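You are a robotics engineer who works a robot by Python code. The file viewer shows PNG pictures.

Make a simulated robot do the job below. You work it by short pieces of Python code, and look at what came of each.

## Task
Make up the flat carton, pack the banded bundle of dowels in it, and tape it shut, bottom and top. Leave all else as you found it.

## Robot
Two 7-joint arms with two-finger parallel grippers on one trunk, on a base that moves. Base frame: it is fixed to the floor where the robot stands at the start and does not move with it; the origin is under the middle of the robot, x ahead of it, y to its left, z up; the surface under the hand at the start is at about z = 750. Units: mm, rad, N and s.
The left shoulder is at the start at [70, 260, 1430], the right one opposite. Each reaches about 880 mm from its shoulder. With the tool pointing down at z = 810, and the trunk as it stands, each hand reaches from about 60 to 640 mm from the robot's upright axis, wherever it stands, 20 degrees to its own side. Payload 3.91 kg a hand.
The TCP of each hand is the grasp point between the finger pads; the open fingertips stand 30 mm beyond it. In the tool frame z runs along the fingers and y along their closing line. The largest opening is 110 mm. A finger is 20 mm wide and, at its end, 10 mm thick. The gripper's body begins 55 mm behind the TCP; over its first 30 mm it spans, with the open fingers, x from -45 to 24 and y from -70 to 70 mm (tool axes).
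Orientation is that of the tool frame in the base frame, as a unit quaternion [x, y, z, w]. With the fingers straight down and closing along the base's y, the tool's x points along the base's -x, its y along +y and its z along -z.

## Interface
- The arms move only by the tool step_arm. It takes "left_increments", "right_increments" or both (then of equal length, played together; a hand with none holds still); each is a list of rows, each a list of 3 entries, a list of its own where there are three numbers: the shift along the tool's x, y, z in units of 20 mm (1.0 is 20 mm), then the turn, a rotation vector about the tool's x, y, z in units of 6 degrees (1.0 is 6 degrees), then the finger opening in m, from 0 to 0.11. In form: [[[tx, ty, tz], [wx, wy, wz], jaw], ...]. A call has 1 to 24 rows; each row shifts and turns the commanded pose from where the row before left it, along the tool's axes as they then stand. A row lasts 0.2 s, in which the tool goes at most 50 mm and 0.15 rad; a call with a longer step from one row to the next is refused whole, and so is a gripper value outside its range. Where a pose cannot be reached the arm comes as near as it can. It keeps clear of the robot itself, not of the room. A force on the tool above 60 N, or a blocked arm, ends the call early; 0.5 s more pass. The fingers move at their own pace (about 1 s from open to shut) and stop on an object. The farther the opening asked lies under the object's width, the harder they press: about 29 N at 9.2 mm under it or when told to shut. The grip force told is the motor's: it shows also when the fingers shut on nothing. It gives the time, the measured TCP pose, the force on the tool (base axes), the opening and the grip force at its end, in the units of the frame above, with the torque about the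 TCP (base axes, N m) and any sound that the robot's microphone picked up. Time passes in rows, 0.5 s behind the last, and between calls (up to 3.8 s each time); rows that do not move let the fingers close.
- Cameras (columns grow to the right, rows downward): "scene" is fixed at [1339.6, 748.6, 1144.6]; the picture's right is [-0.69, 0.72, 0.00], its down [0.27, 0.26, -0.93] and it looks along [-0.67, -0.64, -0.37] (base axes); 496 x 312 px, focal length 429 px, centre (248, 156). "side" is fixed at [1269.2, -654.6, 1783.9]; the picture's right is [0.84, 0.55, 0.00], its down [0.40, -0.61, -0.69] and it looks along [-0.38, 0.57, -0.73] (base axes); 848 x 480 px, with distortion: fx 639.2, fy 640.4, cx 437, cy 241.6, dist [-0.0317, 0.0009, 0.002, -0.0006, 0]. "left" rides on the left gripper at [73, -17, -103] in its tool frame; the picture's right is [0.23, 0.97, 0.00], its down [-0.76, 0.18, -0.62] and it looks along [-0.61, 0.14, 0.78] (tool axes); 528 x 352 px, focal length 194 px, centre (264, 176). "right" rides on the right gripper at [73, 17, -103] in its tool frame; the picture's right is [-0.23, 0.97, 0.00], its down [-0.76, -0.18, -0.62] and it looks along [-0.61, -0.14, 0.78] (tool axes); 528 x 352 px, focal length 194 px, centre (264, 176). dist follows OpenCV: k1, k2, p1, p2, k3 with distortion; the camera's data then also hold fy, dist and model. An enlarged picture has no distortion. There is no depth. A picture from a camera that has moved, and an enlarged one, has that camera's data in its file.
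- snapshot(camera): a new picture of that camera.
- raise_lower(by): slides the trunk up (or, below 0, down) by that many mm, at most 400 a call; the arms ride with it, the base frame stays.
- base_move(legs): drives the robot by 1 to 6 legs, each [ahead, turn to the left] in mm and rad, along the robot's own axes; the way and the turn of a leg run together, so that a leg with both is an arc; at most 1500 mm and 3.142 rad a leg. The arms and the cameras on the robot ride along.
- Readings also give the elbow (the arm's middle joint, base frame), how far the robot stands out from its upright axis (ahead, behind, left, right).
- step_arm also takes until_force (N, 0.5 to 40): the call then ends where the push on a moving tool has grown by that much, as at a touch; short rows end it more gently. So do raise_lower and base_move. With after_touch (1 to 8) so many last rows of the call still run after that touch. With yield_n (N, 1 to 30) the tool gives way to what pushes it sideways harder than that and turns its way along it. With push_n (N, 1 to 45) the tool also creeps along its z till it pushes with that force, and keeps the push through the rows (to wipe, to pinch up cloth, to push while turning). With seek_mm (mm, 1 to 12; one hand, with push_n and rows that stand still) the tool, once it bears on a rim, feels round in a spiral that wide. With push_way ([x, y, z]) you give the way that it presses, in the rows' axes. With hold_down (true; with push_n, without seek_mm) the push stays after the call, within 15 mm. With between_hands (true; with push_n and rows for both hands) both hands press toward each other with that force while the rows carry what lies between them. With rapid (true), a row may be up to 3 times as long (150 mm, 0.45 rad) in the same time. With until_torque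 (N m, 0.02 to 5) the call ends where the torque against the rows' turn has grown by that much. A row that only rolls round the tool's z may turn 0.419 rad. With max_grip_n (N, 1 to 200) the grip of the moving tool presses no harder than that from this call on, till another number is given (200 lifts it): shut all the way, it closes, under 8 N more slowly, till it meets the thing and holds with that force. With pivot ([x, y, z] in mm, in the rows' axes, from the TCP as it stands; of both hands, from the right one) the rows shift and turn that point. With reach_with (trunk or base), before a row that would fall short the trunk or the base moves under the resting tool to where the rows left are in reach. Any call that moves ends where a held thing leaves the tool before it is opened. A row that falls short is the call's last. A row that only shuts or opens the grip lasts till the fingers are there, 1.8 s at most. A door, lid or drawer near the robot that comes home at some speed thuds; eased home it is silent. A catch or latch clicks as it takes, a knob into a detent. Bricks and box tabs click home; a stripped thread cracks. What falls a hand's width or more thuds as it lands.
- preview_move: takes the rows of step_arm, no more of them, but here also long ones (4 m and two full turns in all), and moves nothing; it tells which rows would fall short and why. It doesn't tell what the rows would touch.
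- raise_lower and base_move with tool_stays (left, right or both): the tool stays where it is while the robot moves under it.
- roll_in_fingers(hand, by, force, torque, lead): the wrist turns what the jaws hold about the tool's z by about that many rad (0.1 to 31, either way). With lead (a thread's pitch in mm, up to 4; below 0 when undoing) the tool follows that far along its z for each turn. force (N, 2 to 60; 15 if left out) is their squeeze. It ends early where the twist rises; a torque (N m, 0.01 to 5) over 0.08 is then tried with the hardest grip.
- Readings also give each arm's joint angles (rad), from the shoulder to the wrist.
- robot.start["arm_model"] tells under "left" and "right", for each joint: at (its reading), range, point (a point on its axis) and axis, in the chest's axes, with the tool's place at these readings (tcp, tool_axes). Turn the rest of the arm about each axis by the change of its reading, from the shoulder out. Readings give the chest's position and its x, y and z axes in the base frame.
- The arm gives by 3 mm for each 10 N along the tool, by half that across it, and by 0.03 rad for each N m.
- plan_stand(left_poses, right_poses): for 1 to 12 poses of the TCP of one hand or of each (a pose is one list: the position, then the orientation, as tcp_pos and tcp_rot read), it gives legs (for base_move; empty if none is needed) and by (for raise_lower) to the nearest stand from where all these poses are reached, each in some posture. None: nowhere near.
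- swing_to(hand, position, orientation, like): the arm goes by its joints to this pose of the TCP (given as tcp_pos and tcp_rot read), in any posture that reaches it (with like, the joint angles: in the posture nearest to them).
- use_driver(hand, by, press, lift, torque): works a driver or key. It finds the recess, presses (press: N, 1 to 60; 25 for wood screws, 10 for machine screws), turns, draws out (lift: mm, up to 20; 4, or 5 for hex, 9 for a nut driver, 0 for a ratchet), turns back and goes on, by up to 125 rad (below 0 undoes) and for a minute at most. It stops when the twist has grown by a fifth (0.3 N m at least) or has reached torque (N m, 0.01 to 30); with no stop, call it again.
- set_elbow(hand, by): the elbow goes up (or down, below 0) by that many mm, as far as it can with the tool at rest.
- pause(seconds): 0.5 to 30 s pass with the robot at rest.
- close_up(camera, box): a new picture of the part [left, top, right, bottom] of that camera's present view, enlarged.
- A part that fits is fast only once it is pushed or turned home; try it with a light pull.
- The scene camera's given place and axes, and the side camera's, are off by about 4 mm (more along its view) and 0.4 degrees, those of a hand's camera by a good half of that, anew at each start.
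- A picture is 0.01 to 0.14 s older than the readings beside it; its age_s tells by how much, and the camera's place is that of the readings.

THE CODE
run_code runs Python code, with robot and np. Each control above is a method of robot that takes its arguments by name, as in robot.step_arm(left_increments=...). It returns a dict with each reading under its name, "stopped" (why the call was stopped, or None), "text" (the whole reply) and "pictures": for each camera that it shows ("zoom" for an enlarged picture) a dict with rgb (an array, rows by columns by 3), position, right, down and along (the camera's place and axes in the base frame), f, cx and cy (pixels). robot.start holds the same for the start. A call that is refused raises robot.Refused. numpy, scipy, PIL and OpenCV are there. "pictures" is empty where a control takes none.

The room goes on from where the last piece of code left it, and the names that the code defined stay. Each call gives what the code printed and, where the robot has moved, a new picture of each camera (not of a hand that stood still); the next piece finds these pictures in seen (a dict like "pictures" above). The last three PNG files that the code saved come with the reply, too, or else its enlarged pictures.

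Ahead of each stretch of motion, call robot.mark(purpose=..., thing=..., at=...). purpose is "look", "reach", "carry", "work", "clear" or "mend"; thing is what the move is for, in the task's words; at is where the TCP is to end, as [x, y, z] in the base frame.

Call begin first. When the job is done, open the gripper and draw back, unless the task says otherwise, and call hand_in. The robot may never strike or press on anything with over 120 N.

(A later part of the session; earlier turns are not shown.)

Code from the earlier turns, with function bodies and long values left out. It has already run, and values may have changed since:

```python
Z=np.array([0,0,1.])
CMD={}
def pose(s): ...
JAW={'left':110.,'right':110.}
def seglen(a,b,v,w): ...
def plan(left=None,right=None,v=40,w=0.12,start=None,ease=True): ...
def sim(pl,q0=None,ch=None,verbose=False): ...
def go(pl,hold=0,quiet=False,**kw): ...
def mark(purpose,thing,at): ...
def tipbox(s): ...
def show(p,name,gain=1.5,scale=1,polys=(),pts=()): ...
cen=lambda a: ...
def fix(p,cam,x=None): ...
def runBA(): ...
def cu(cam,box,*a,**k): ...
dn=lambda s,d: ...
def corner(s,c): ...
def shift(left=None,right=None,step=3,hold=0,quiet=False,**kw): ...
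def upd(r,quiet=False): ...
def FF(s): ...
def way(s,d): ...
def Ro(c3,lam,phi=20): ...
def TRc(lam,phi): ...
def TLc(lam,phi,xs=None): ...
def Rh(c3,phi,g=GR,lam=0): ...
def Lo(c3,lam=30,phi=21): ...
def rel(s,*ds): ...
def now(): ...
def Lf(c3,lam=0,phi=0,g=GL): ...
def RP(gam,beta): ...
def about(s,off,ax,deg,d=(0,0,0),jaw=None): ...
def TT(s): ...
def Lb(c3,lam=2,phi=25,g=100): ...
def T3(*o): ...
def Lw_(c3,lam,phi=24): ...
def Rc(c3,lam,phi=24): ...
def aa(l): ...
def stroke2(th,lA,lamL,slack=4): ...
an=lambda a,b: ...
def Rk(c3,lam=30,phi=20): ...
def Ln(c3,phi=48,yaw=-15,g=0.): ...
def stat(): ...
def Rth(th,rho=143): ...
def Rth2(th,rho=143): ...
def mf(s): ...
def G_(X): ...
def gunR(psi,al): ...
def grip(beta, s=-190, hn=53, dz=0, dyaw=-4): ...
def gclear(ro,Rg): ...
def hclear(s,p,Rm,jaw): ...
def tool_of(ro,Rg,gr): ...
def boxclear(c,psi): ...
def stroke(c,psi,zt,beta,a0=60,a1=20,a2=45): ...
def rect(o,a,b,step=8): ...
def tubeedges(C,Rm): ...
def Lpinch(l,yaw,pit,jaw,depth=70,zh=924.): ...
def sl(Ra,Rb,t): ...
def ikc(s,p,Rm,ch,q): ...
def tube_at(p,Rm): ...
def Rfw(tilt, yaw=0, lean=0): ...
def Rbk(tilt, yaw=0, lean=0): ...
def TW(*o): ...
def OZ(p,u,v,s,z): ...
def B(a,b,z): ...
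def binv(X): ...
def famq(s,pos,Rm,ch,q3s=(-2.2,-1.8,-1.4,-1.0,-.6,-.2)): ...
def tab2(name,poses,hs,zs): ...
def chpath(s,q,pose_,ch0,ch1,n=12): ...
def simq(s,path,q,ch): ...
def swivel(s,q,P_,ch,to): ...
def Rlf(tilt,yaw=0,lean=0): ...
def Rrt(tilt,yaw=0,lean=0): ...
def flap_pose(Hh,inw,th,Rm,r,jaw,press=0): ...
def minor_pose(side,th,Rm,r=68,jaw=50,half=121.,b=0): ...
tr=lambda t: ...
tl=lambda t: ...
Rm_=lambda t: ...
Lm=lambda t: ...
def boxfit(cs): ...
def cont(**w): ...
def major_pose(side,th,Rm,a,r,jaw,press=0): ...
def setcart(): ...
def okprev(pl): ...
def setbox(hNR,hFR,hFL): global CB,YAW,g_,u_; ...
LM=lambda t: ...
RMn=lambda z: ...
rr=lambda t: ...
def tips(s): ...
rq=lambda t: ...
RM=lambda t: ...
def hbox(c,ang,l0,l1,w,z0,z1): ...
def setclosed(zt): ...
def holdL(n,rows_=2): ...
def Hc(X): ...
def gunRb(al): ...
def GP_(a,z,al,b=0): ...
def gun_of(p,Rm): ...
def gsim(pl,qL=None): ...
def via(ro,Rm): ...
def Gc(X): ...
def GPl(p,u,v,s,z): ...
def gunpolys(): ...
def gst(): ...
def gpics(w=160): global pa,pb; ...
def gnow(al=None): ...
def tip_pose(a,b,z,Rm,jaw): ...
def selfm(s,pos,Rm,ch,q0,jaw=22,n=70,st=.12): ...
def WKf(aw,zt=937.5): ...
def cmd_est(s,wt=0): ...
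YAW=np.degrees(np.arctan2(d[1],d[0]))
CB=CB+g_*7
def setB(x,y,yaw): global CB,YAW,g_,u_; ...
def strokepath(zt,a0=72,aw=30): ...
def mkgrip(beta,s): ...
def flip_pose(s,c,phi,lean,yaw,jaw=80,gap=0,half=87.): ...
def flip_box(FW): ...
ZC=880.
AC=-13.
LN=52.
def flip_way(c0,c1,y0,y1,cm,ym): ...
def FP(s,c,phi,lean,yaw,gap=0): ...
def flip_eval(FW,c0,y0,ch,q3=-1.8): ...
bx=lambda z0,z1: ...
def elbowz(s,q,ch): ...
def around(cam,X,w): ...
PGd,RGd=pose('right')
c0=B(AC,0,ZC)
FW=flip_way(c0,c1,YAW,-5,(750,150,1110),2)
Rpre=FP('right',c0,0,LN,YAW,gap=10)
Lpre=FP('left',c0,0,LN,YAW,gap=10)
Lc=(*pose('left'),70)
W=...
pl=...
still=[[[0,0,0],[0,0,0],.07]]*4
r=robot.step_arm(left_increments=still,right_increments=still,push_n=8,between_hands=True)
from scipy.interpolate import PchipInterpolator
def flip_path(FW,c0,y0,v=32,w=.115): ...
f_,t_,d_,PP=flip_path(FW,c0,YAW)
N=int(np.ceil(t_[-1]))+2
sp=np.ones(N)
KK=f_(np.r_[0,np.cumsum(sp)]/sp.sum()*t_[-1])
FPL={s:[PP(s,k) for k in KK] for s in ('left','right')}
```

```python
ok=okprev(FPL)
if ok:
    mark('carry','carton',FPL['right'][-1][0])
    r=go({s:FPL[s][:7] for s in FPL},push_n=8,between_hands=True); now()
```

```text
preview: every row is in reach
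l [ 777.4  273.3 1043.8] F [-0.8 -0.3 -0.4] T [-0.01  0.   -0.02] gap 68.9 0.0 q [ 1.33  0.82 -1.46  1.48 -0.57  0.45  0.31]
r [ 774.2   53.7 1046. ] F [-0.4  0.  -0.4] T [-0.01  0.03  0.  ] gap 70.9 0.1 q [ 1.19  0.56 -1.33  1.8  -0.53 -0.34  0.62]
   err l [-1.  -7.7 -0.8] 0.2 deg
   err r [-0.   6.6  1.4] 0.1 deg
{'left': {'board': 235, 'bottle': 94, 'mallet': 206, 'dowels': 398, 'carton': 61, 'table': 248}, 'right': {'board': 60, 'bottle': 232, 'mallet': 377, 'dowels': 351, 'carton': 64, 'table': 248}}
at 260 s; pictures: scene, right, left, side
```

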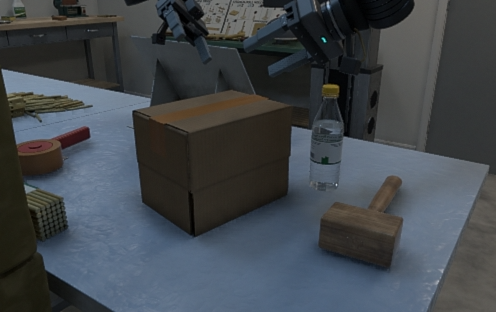

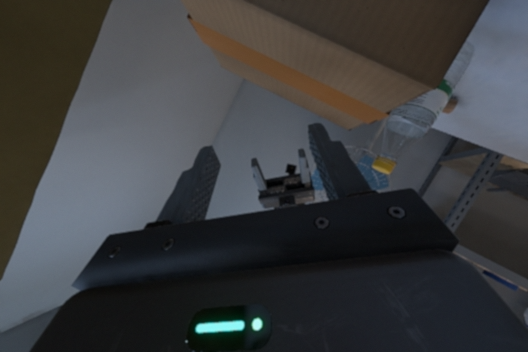

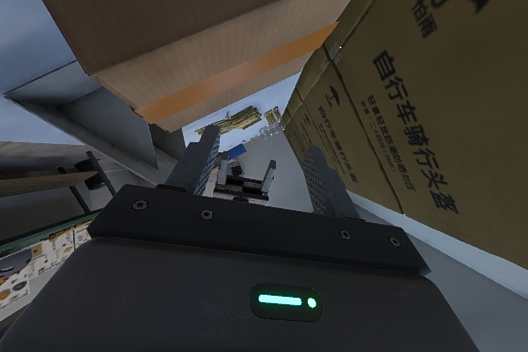

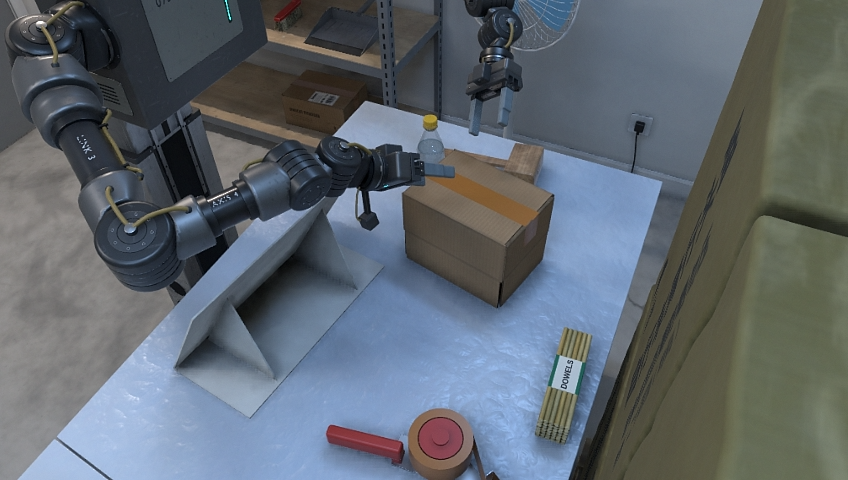

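```python
print(r['text'])
pa=cu('side',around('side',B(0,0,850),330),'a.png',0,1.3,1.5); show(pa,'a.png',1.3,1.5,polys=bx(750,935.5))
pb=cu('scene',around('scene',B(0,0,850),270),'b.png',0,1.9,2.5); show(pb,'b.png',1.9,2.5,polys=bx(750,935.5))
```

```text
time: 260.3
left_tcp_pos: [777.4, 273.3, 1043.8]
left_tcp_rot: [0.705, 0.49, -0.093, 0.504]
left_force: [-0.8, -0.3, -0.4]
left_wrist_torque: [-0.01, 0.0, -0.02]
left_finger_gap: 68.9
left_finger_force: 0.0
left_joint angles: [1.328, 0.822, -1.463, 1.482, -0.571, 0.449, 0.312]
left_elbow: [443.6, 555.5, 1206.2]
right_tcp_pos: [774.2, 53.7, 1046.0]
right_tcp_rot: [0.697, -0.501, -0.085, -0.506]
right_force: [-0.4, 0.0, -0.4]
right_wrist_torque: [-0.01, 0.03, 0.0]
right_finger_gap: 70.9
right_finger_force: 0.1
right_joint angles: [1.19, 0.555, -1.332, 1.798, -0.532, -0.342, 0.62]
right_elbow: [603.6, -386.0, 1154.6]
left joints allow a turn about the tool's z of: [3.84, -2.967]
right joints allow a turn about the tool's z of: [2.618, -4.014]
trunk travel left (down, up): [-781.0, 159.0]
robot x, y, heading: [169.3, 2.5, 0.124]
stands out: [687.0, 284.0, 589.0, 505.0]
chest position: [170.0, -1.1, 1269.3]
chest axes: [[0.9923, 0.1242, -0.0008], [-0.1242, 0.9923, -0.0001], [0.0008, 0.0002, 1.0]]
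stops so far: 2, the hardest at 64 N
at 260 s; pictures: a.png, b.png
```

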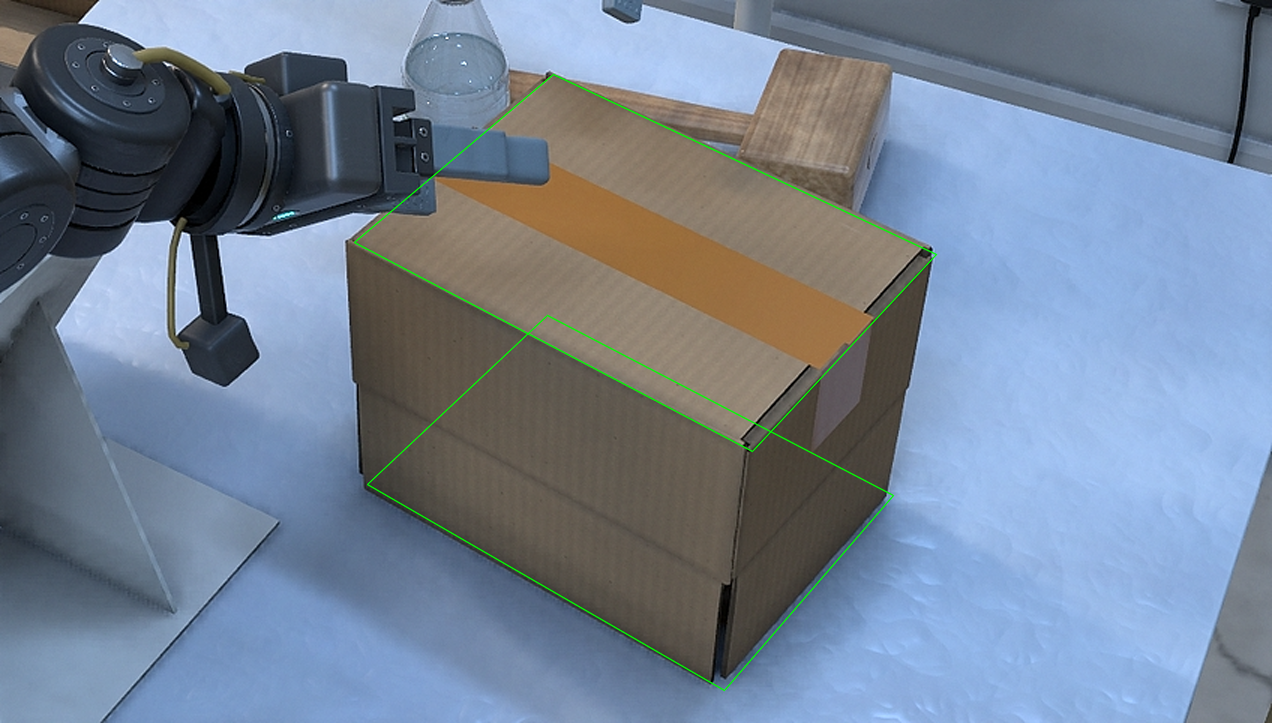

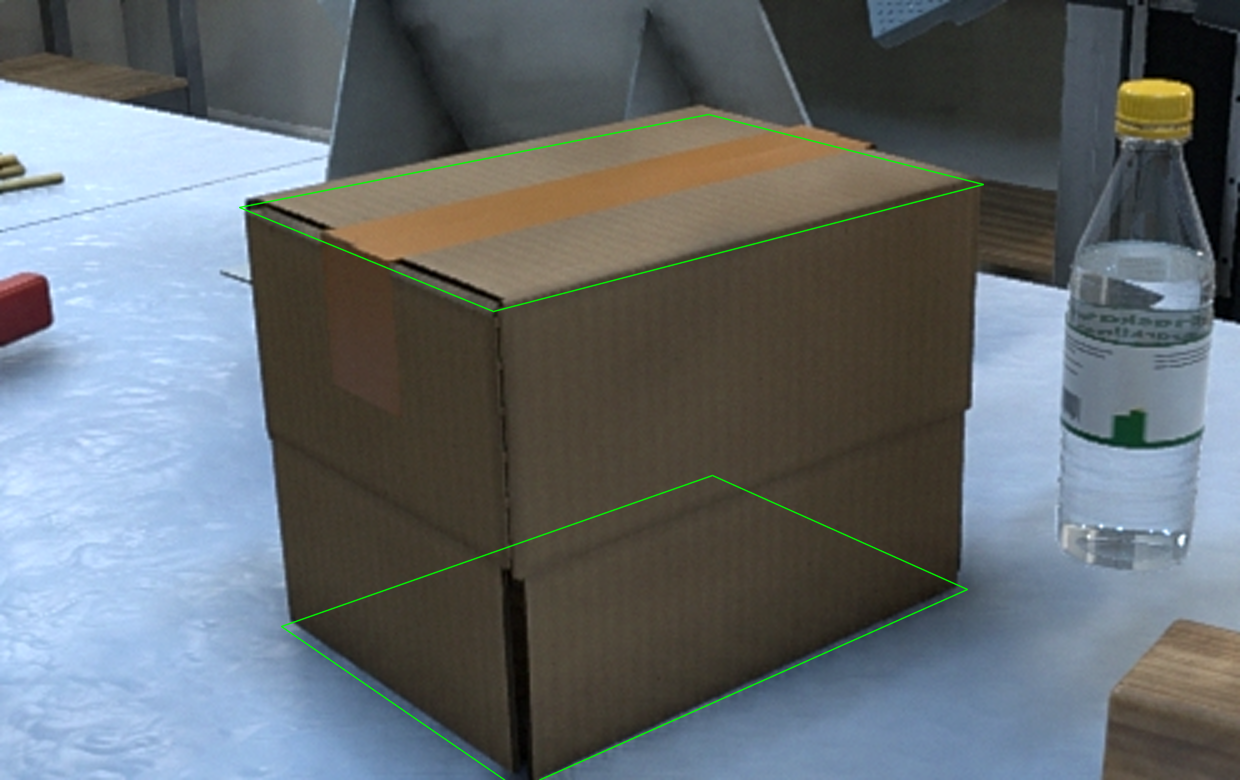

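```python
setbox(OZ(pa,352,241,1.5,935.5),OZ(pa,751,447,1.5,935.5),OZ(pa,938,249,1.5,935.5)); C_old=CB.copy(); Y_old=YAW
setbox(OZ(pa,346,241,1.5,935.5),OZ(pa,744,445,1.5,935.5),OZ(pa,932,248,1.5,935.5))
d=CB-C_old; setB(825.3+d[0],171.3+d[1],-3.9+YAW-Y_old); setclosed(937); print(CB,YAW)
c0=B(AC,0,ZC)
mark('mend','carton',FP('right',c0,0,LN,YAW)[0])
W={s:[FP(s,c0+Z*85,4,LN-3,YAW,gap=14),FP(s,c0+Z*10,0,LN,YAW,gap=13),FP(s,c0,0,LN,YAW,gap=2)] for s in ('left','right')}
pl=plan(**W,v=25); sim(pl); r=go(pl)
```

```text
box [824.  173.4   0. ] yaw -3.5 short yaw -4.1 L 243.8 W 175.8
box [821.2 172.    0. ] yaw -3.2 short yaw -4.3 L 243.0 W 175.5
[822.55 169.95   0.  ] -3.6760021058300416
sim left 8 rows err 0 margin 0.68 {'board': 245, 'bottle': 87, 'mallet': 107, 'dowels': 315, 'carton': 5, 'table': 115} end [ 1.33  0.54 -1.68  1.02 -0.75  0.49  0.29]
sim right 8 rows err 0 margin 0.69 {'board': 53, 'bottle': 218, 'mallet': 327, 'dowels': 252, 'carton': 5, 'table': 115} end [ 1.15  0.37 -1.44  1.44 -0.71 -0.32  0.81]
   arm-arm 173
l [808.8 286.9 907.2] F [0.4 0.5 0.6] T [0.   0.01 0.06] gap 68.9 0.0 q [ 1.33  0.54 -1.67  1.   -0.77  0.5   0.27]
r [793.3  56.3 902.6] F [-0.7 -0.4 -0.2] T [-0.04  0.02  0.03] gap 70.9 0.1 q [ 1.14  0.37 -1.43  1.43 -0.71 -0.31  0.8 ]
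   err l [1.2 0.4 1.4] 0.3 deg
   err r [ 0.5  0.  -3.2] 0.2 deg
at 262 s; pictures: scene, right, left, side
```

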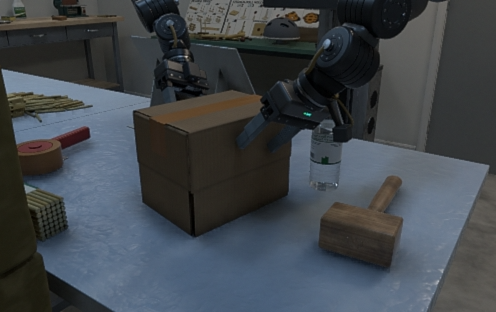

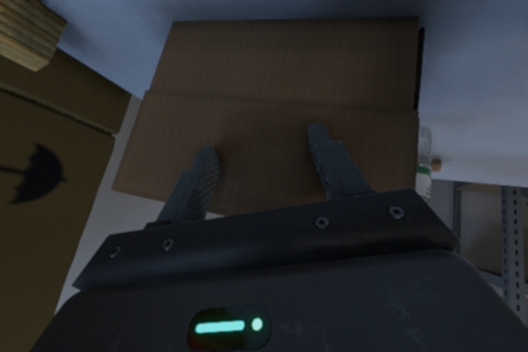

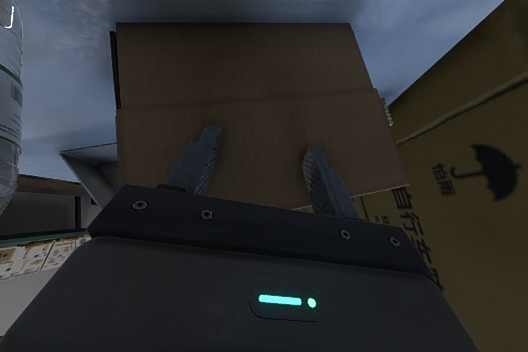

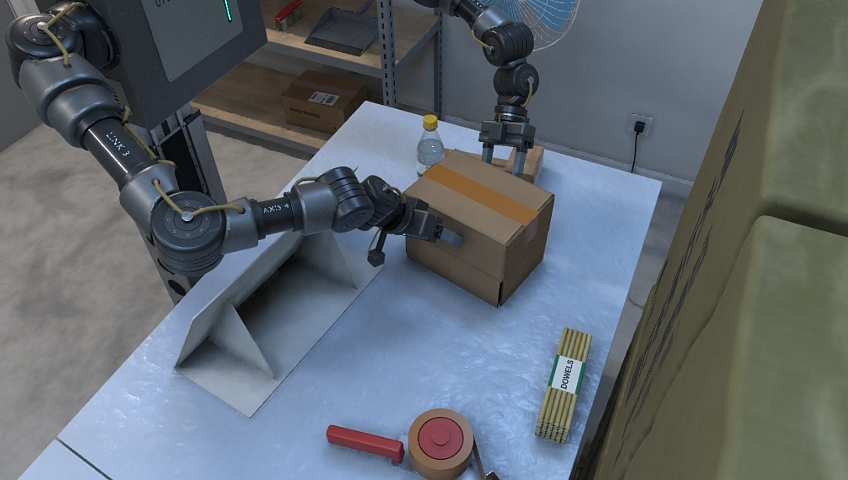

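```python
c1=np.array([813,175,807.5])
mark('carry','carton',FP('right',c1,180,-LN,-5)[0])
pl={s:[(*pose(s),70)]+[FP(s,c0,0,LN,YAW,gap=1)]*5+[FP(s,c0+Z*z,0,LN,YAW,gap=1) for z in (2,6,12,19,25)] for s in ('left','right')}
r=go(pl,push_n=18,between_hands=True)
pb=cu('scene',around('scene',B(0,0,850),300),'b.png',0,1.9,2.5)
```

```text
l [806.2 285.3 930. ] F [ 1.6 18.   0.5] T [0.36 0.   0.03] gap 68.9 0.1 q [ 1.36  0.57 -1.64  1.09 -0.8   0.44  0.31]
r [794.8  57.9 929.8] F [ -0.9 -18.   -0.8] T [-0.36  0.02  0.06] gap 70.9 0.3 q [ 1.19  0.36 -1.4   1.46 -0.8  -0.34  0.87]
   err l [-1.3 -0.2 -0.8] 1.2 deg
   err r [ 1.9  0.6 -1. ] 1.3 deg
at 265 s; pictures: scene, right, left, side, b.png
```

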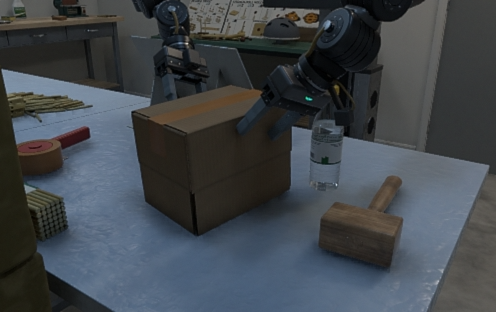

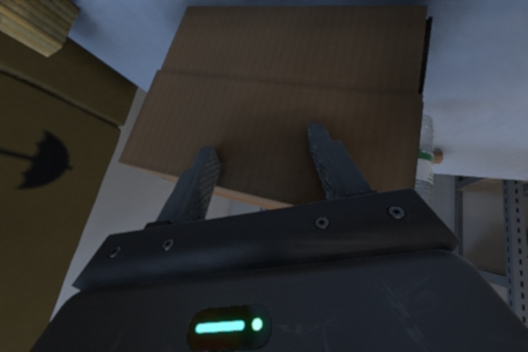

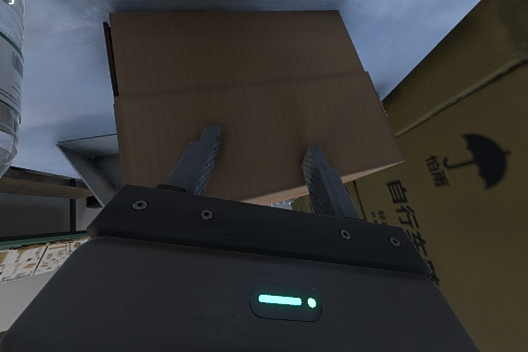

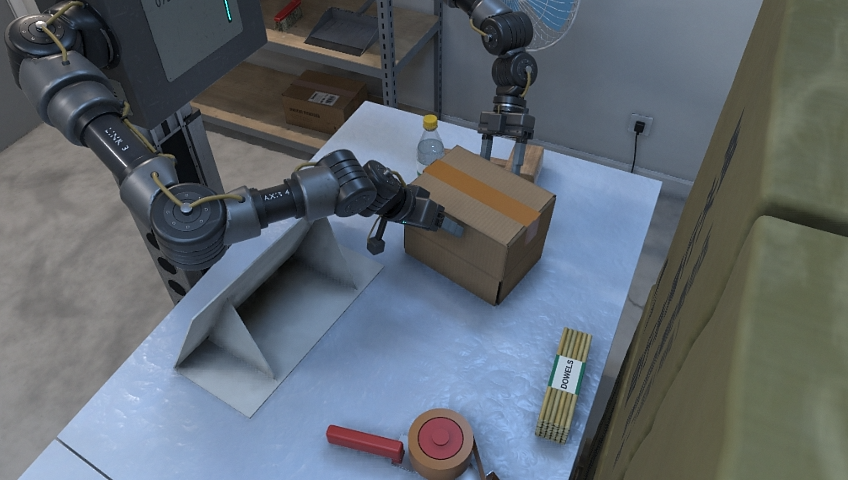

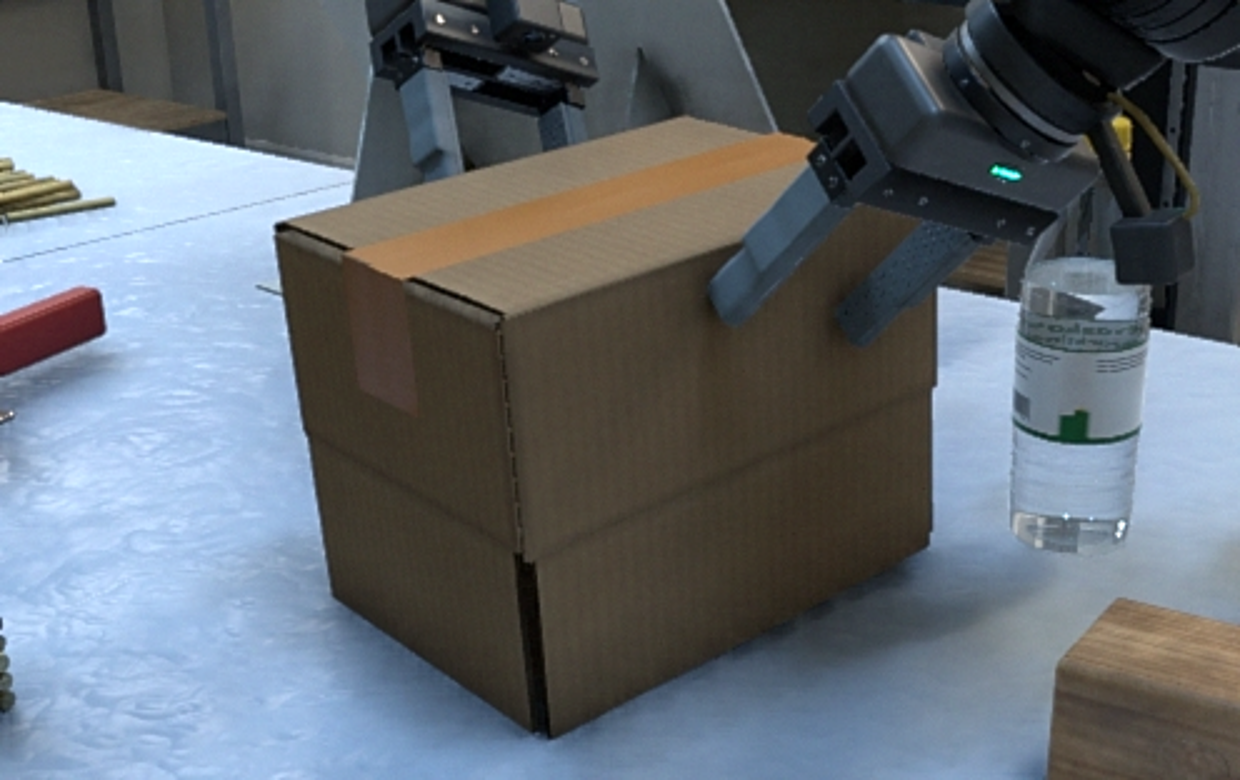

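```python
pb2=cu('scene',around('scene',B(0,0,850),300),'b.png',0,1.9,2.5)
pc=cu('scene',around('scene',B(0,87,890),100),'c.png',0,2.2,2.5)
print(np.abs(pb2['rgb'].astype(float)-pb['rgb']).mean())
```

```text
0.8000628963330576
at 265 s; pictures: b.png, c.png
```

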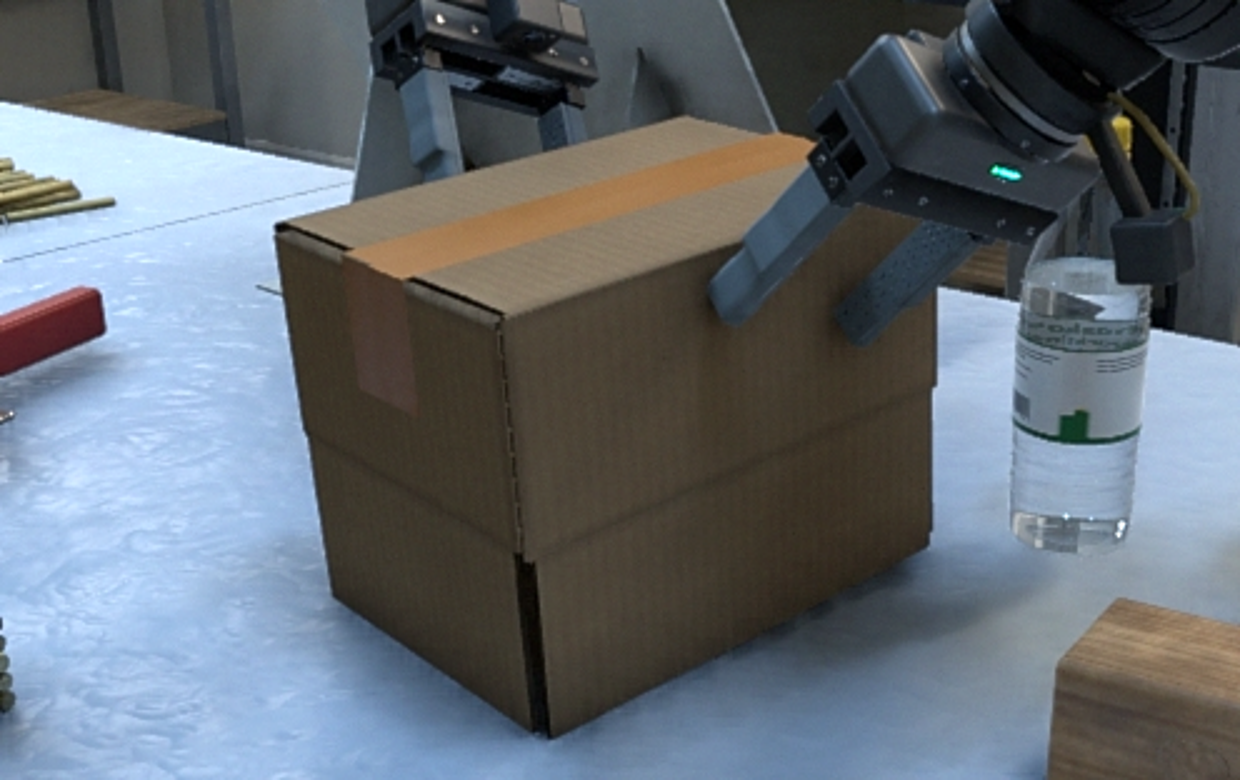

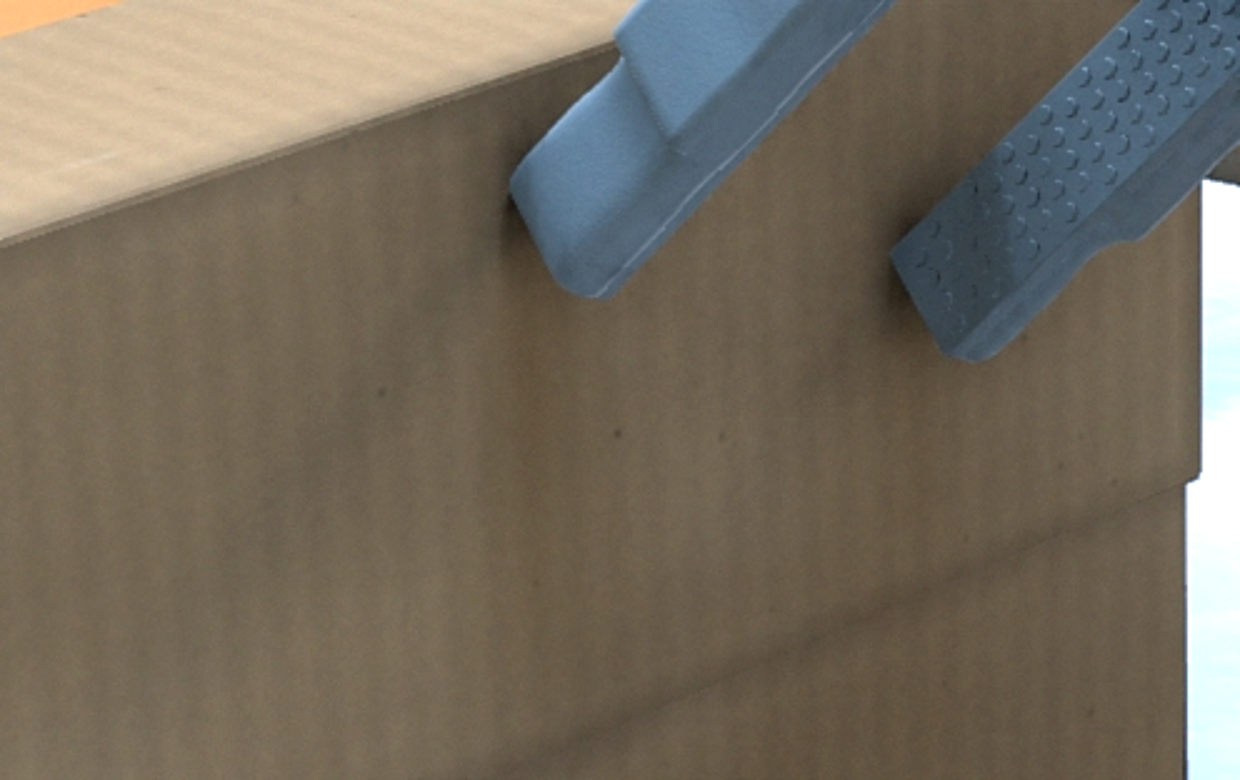

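```python
r=robot.pause(seconds=1.0); upd(r)
pb3=cu('scene',around('scene',B(0,0,850),300),'b.png',0,1.9,2.5); show(pb3,'b.png',1.9,2.5,polys=bx(750,935.5))
show(pb2,'a.png',1.9,2.5,polys=bx(750,935.5))
```

```text
l [806.2 285.5 929.8] F [ 1.3 17.2 -0.9] T [ 0.37 -0.02  0.  ] gap 68.9 0.1 q [ 1.36  0.57 -1.64  1.09 -0.8   0.44  0.31]
r [794.7  58.1 929.6] F [ -0.9 -18.2  -0.4] T [-0.35 -0.01 -0.01] gap 70.9 0.0 q [ 1.19  0.36 -1.4   1.46 -0.79 -0.34  0.87]
  | left_mean force: [1.1, 18.23, -0.29] / right_mean force: [-1.38, -18.26, -0.25]
at 266 s; pictures: scene, side, b.png, a.png
```

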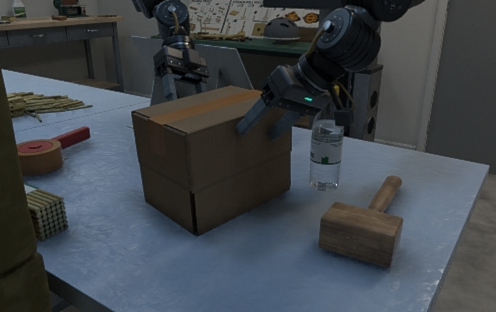

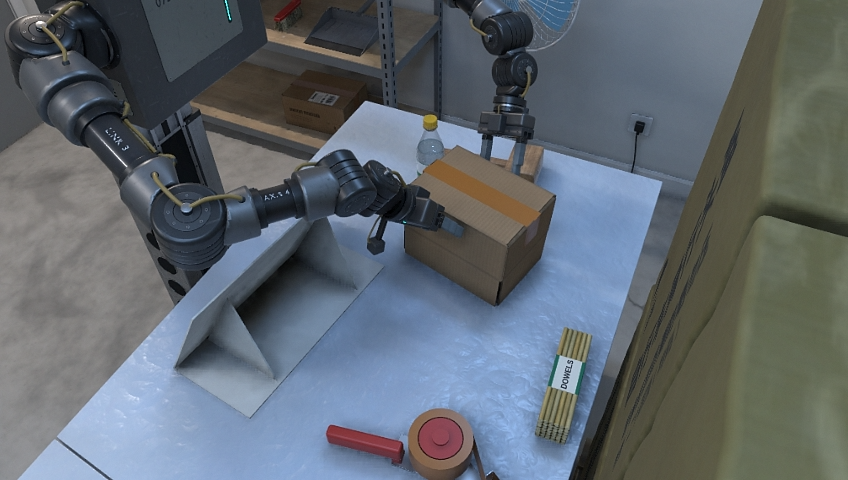

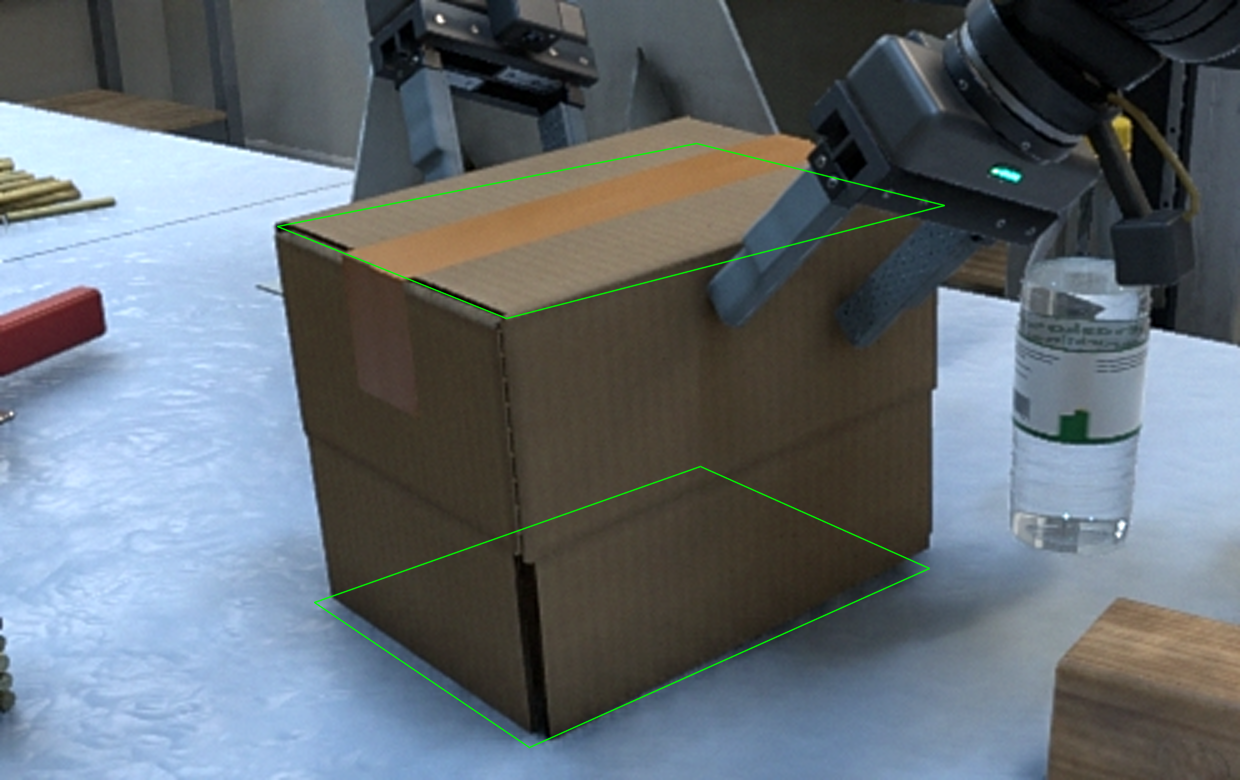

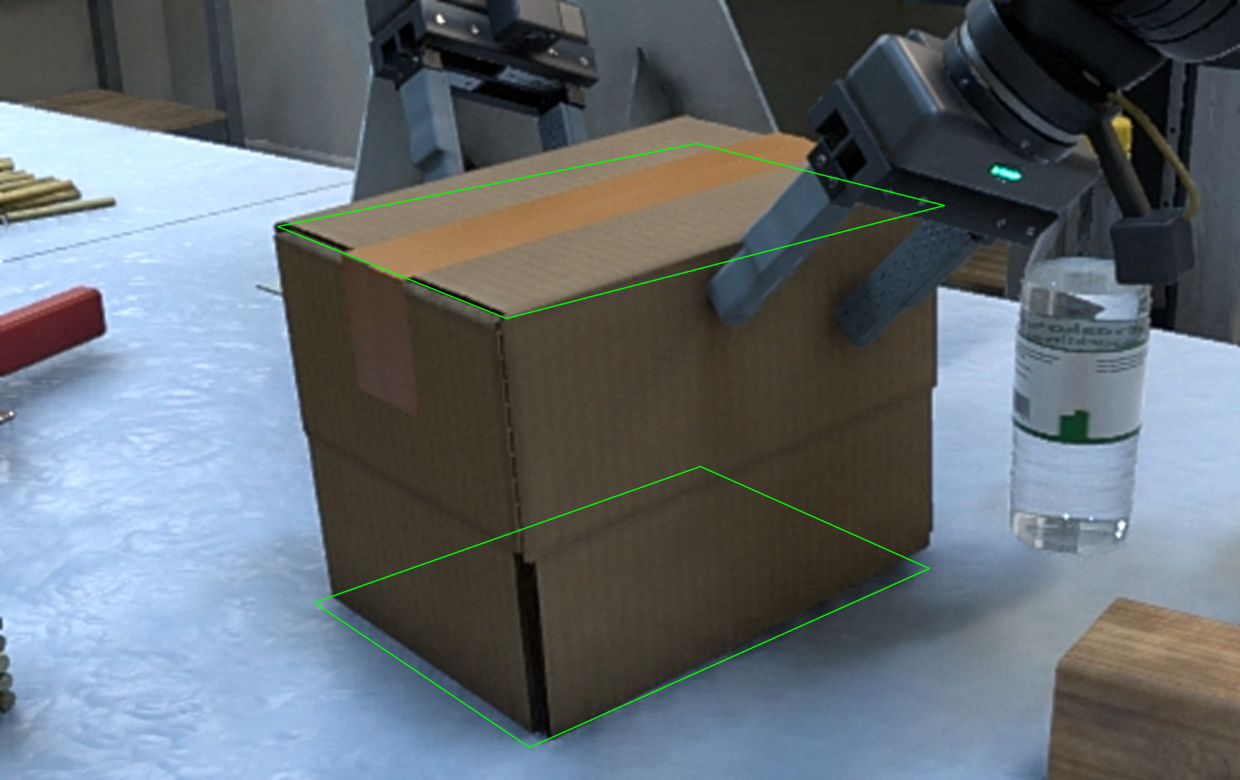

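```python
r=robot.raise_lower(by=12); upd(r)
pb3=cu('scene',around('scene',B(0,0,850),300),'b.png',0,1.9,2.5); show(pb3,'b.png',1.9,2.5,polys=bx(750,935.5))
```

```text
l [806.2 286.5 940.8] F [ 0.9 19.2 -0.4] T [ 0.36  0.   -0.02] gap 68.9 0.1 q [ 1.36  0.57 -1.65  1.09 -0.8   0.44  0.32]
r [792.9  58.3 941.4] F [ -2.  -18.1  -0.3] T [-0.37  0.03  0.01] gap 70.9 0.1 q [ 1.19  0.36 -1.41  1.47 -0.79 -0.34  0.87]
at 267 s; pictures: scene, right, left, side, b.png
```

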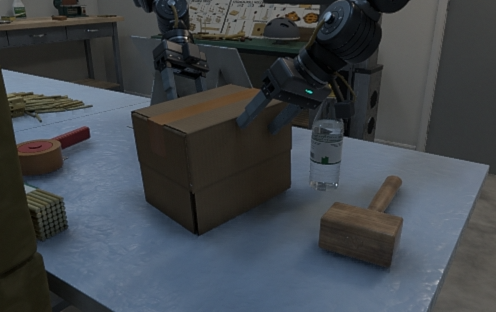

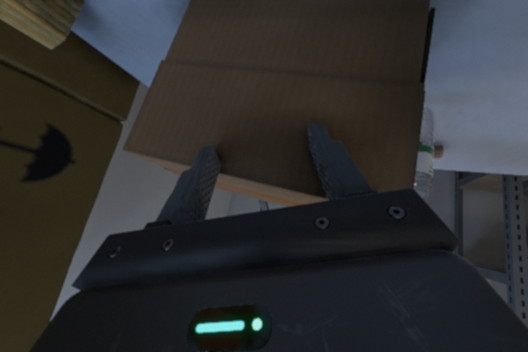

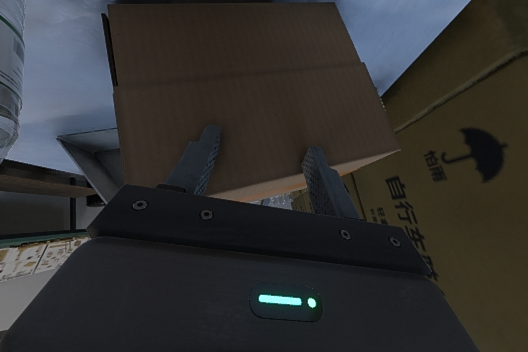

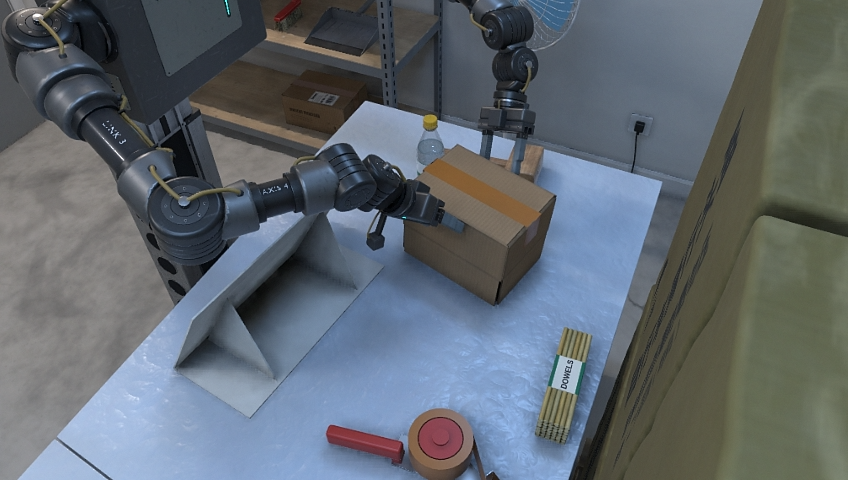

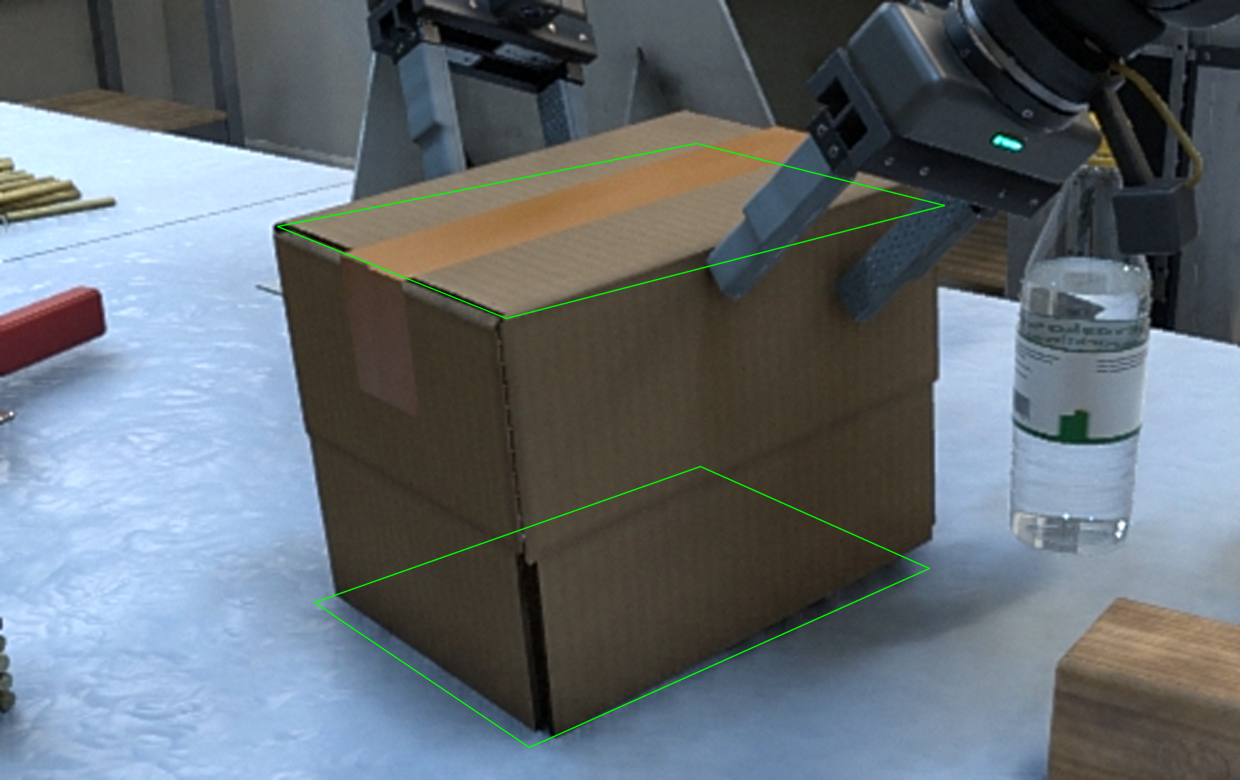

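```python
mark('mend','carton',FP('right',c0,0,LN,YAW)[0])
r=robot.raise_lower(by=-20,until_force=5); upd(r)
pb3=cu('scene',around('scene',B(0,0,850),300),'b.png',0,1.9,2.5); show(pb3,'b.png',1.9,2.5,polys=bx(750,935.5))
```

```text
l [807.  286.2 922. ] F [ 2.6 17.4  0.5] T [ 0.31 -0.02  0.  ] gap 68.9 0.1 q [ 1.36  0.57 -1.63  1.08 -0.81  0.44  0.3 ]
r [793.8  57.9 921.9] F [ -0.8 -16.7   0.8] T [-0.32  0.01  0.02] gap 70.9 0.1 q [ 1.19  0.36 -1.4   1.46 -0.79 -0.34  0.86]
at 269 s; pictures: scene, right, left, side, b.png
```

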